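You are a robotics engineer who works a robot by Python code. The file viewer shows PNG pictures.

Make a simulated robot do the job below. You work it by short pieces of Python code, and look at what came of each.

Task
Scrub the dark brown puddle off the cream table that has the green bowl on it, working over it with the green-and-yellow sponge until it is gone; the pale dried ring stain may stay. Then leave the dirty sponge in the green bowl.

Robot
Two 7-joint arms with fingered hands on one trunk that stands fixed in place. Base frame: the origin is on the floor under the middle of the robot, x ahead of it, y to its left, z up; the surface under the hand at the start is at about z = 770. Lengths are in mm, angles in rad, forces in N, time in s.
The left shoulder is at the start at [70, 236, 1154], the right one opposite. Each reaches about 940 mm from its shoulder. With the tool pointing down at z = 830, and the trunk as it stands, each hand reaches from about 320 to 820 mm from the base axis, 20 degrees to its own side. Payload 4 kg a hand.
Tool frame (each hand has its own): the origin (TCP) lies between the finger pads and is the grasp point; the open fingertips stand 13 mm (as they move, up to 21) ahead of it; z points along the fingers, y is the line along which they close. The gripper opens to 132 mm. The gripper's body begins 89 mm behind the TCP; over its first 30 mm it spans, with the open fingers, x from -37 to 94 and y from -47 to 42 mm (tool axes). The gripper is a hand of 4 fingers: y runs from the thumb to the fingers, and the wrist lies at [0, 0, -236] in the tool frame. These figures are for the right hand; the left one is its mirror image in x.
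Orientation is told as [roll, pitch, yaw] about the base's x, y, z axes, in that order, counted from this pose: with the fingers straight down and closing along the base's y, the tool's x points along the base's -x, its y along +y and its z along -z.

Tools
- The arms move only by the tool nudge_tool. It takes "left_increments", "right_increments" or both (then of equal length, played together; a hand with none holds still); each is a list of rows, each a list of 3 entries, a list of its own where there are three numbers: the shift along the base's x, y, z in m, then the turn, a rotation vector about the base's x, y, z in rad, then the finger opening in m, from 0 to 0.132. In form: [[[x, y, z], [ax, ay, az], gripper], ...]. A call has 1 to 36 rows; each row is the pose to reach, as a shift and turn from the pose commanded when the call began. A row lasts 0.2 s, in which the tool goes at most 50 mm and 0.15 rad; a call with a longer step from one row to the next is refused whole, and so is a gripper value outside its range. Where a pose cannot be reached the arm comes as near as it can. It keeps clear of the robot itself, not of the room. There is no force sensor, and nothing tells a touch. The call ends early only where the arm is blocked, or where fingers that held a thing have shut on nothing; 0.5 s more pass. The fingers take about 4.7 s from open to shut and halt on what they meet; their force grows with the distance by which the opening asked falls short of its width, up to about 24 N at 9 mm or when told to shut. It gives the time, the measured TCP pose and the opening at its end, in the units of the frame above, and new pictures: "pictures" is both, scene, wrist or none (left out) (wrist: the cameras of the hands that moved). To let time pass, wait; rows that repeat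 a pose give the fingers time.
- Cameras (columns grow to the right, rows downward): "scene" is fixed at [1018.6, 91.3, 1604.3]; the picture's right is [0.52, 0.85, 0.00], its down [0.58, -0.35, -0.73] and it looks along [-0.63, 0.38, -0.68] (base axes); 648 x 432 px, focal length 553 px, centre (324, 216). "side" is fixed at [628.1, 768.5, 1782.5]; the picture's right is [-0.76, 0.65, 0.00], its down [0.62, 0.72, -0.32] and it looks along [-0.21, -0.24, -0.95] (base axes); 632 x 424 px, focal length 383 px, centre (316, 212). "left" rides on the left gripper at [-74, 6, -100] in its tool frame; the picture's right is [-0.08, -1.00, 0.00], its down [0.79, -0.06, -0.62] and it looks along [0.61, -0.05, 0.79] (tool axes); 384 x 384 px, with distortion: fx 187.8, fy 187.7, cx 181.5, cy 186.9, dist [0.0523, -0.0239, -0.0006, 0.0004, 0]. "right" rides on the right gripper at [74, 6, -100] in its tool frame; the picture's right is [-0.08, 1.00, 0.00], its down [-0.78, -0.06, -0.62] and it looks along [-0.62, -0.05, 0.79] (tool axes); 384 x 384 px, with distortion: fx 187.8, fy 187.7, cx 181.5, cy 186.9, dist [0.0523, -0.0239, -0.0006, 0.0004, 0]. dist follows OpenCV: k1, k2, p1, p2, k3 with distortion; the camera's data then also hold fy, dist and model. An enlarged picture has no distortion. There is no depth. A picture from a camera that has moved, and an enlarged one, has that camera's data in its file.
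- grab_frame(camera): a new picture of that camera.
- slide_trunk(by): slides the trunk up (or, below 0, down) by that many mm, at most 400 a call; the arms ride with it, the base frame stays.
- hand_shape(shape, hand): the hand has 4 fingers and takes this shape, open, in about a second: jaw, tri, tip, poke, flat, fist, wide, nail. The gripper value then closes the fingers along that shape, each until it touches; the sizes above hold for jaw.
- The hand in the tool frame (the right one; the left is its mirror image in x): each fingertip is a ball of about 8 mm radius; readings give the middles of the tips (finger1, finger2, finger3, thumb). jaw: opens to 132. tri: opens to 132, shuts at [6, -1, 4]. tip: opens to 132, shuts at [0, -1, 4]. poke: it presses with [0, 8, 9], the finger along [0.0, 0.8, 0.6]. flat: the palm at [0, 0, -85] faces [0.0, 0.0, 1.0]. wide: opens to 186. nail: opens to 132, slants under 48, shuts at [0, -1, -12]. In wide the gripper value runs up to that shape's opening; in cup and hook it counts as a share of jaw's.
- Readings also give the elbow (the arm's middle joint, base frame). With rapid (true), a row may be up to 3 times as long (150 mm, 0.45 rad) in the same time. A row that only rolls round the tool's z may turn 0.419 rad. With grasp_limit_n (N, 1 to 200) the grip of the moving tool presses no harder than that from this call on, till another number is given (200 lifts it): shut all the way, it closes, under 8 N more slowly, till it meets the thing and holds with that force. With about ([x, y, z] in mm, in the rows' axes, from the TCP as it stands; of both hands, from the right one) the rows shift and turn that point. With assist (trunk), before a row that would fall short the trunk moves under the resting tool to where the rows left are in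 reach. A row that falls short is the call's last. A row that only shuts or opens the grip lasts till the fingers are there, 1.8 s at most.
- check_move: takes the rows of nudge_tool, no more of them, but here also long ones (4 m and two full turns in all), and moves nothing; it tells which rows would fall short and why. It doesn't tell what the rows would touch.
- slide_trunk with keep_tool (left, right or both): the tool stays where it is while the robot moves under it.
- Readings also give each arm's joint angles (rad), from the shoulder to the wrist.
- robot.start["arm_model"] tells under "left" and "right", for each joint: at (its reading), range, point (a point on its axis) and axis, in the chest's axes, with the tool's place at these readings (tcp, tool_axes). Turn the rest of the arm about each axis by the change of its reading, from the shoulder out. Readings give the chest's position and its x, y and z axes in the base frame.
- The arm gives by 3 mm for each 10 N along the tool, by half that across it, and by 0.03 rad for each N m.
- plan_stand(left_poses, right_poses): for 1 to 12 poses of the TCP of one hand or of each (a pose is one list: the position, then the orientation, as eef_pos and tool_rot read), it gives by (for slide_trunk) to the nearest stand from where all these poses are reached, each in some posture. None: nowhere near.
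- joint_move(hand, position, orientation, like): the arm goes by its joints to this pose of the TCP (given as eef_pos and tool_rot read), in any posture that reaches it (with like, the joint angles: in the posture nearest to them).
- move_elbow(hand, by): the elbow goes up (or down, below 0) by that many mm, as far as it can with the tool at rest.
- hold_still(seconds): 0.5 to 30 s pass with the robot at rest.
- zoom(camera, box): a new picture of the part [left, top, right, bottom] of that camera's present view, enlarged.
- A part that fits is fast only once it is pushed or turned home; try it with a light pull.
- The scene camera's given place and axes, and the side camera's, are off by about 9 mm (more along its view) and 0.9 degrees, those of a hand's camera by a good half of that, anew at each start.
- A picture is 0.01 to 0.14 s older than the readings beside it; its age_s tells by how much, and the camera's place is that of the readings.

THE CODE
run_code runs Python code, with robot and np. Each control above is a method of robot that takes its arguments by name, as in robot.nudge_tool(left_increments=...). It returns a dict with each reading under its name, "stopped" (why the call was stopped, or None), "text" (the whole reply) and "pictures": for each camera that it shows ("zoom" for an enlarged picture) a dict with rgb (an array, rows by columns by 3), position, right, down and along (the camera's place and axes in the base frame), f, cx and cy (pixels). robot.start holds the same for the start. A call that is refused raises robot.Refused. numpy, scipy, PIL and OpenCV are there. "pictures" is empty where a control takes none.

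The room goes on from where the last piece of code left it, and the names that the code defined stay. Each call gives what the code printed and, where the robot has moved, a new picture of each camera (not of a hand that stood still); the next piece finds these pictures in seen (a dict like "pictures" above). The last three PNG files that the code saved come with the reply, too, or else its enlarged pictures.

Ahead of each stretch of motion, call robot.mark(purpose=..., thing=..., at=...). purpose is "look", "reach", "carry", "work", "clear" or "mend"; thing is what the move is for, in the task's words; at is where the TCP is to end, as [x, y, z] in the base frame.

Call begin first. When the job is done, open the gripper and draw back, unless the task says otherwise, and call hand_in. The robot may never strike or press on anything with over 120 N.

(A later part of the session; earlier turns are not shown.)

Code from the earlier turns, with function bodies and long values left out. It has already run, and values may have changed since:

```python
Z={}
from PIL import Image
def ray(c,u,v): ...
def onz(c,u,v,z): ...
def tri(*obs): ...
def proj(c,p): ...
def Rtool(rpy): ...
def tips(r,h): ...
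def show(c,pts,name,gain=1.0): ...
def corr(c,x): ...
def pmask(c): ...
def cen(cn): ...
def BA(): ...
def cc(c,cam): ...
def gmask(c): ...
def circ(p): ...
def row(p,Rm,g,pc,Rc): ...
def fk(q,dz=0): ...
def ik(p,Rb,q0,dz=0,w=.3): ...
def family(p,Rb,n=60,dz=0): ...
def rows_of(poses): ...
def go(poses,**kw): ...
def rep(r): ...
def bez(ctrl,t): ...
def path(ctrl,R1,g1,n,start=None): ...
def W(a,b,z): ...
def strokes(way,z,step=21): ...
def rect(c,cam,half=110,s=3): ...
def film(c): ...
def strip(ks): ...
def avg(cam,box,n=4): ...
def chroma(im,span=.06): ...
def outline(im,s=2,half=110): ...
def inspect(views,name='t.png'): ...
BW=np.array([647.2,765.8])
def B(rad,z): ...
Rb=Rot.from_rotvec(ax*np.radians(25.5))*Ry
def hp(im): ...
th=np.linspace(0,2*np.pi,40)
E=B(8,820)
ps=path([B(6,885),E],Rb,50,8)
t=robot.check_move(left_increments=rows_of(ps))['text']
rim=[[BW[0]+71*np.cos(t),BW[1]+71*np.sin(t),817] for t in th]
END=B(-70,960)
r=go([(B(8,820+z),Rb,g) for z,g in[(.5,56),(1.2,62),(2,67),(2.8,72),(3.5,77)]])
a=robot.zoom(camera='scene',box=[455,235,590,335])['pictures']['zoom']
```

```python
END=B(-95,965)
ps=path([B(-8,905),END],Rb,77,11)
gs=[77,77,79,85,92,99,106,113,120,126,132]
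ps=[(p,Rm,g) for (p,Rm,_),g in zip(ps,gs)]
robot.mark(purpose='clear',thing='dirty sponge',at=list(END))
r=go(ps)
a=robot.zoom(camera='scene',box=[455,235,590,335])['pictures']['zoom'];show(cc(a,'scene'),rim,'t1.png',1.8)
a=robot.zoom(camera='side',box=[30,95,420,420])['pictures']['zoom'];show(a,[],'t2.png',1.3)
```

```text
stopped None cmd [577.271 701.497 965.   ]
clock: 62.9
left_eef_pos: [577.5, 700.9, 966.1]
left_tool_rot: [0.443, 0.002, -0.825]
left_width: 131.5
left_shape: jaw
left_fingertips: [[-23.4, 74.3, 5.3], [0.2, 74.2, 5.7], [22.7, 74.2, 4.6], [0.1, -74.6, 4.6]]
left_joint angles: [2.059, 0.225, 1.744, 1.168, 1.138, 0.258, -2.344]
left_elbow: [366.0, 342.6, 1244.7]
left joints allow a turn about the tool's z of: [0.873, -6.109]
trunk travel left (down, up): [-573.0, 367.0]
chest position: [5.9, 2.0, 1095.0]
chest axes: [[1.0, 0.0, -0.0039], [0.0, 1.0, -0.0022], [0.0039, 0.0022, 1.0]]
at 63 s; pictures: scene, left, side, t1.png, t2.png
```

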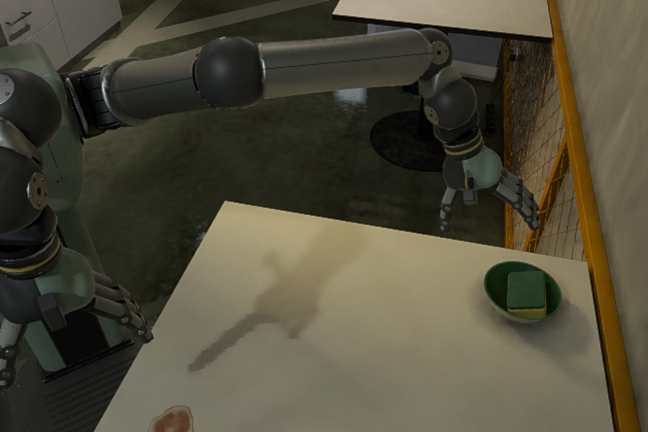

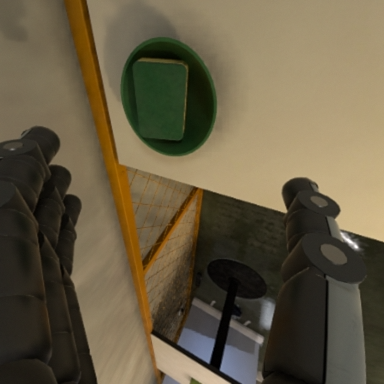

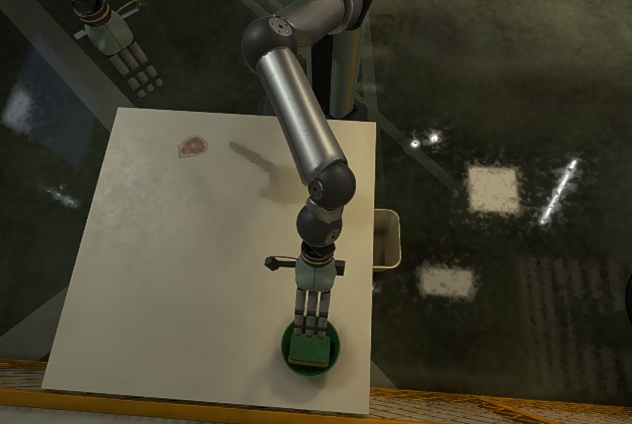

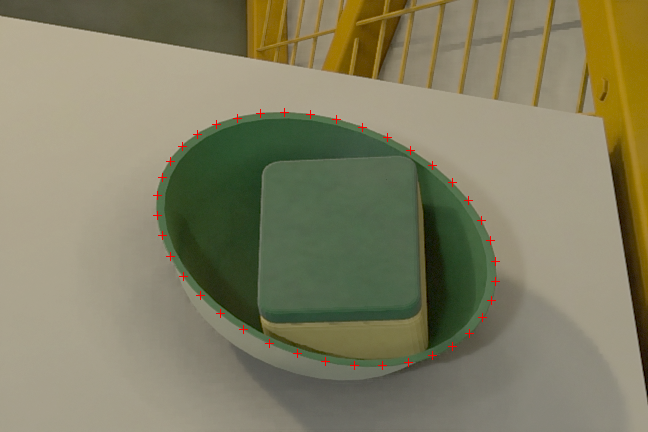

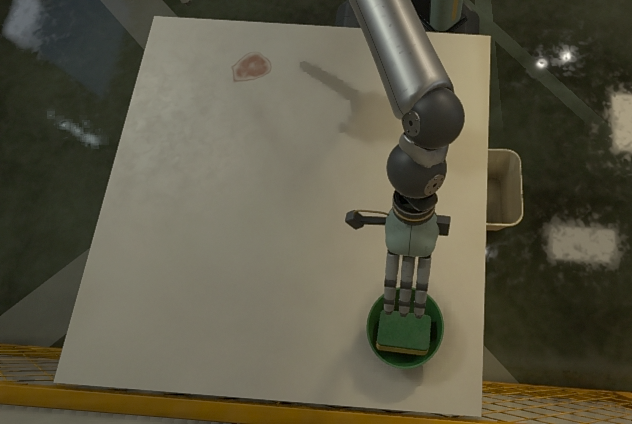

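Request:
hand_in()

```text
Handed in.
```

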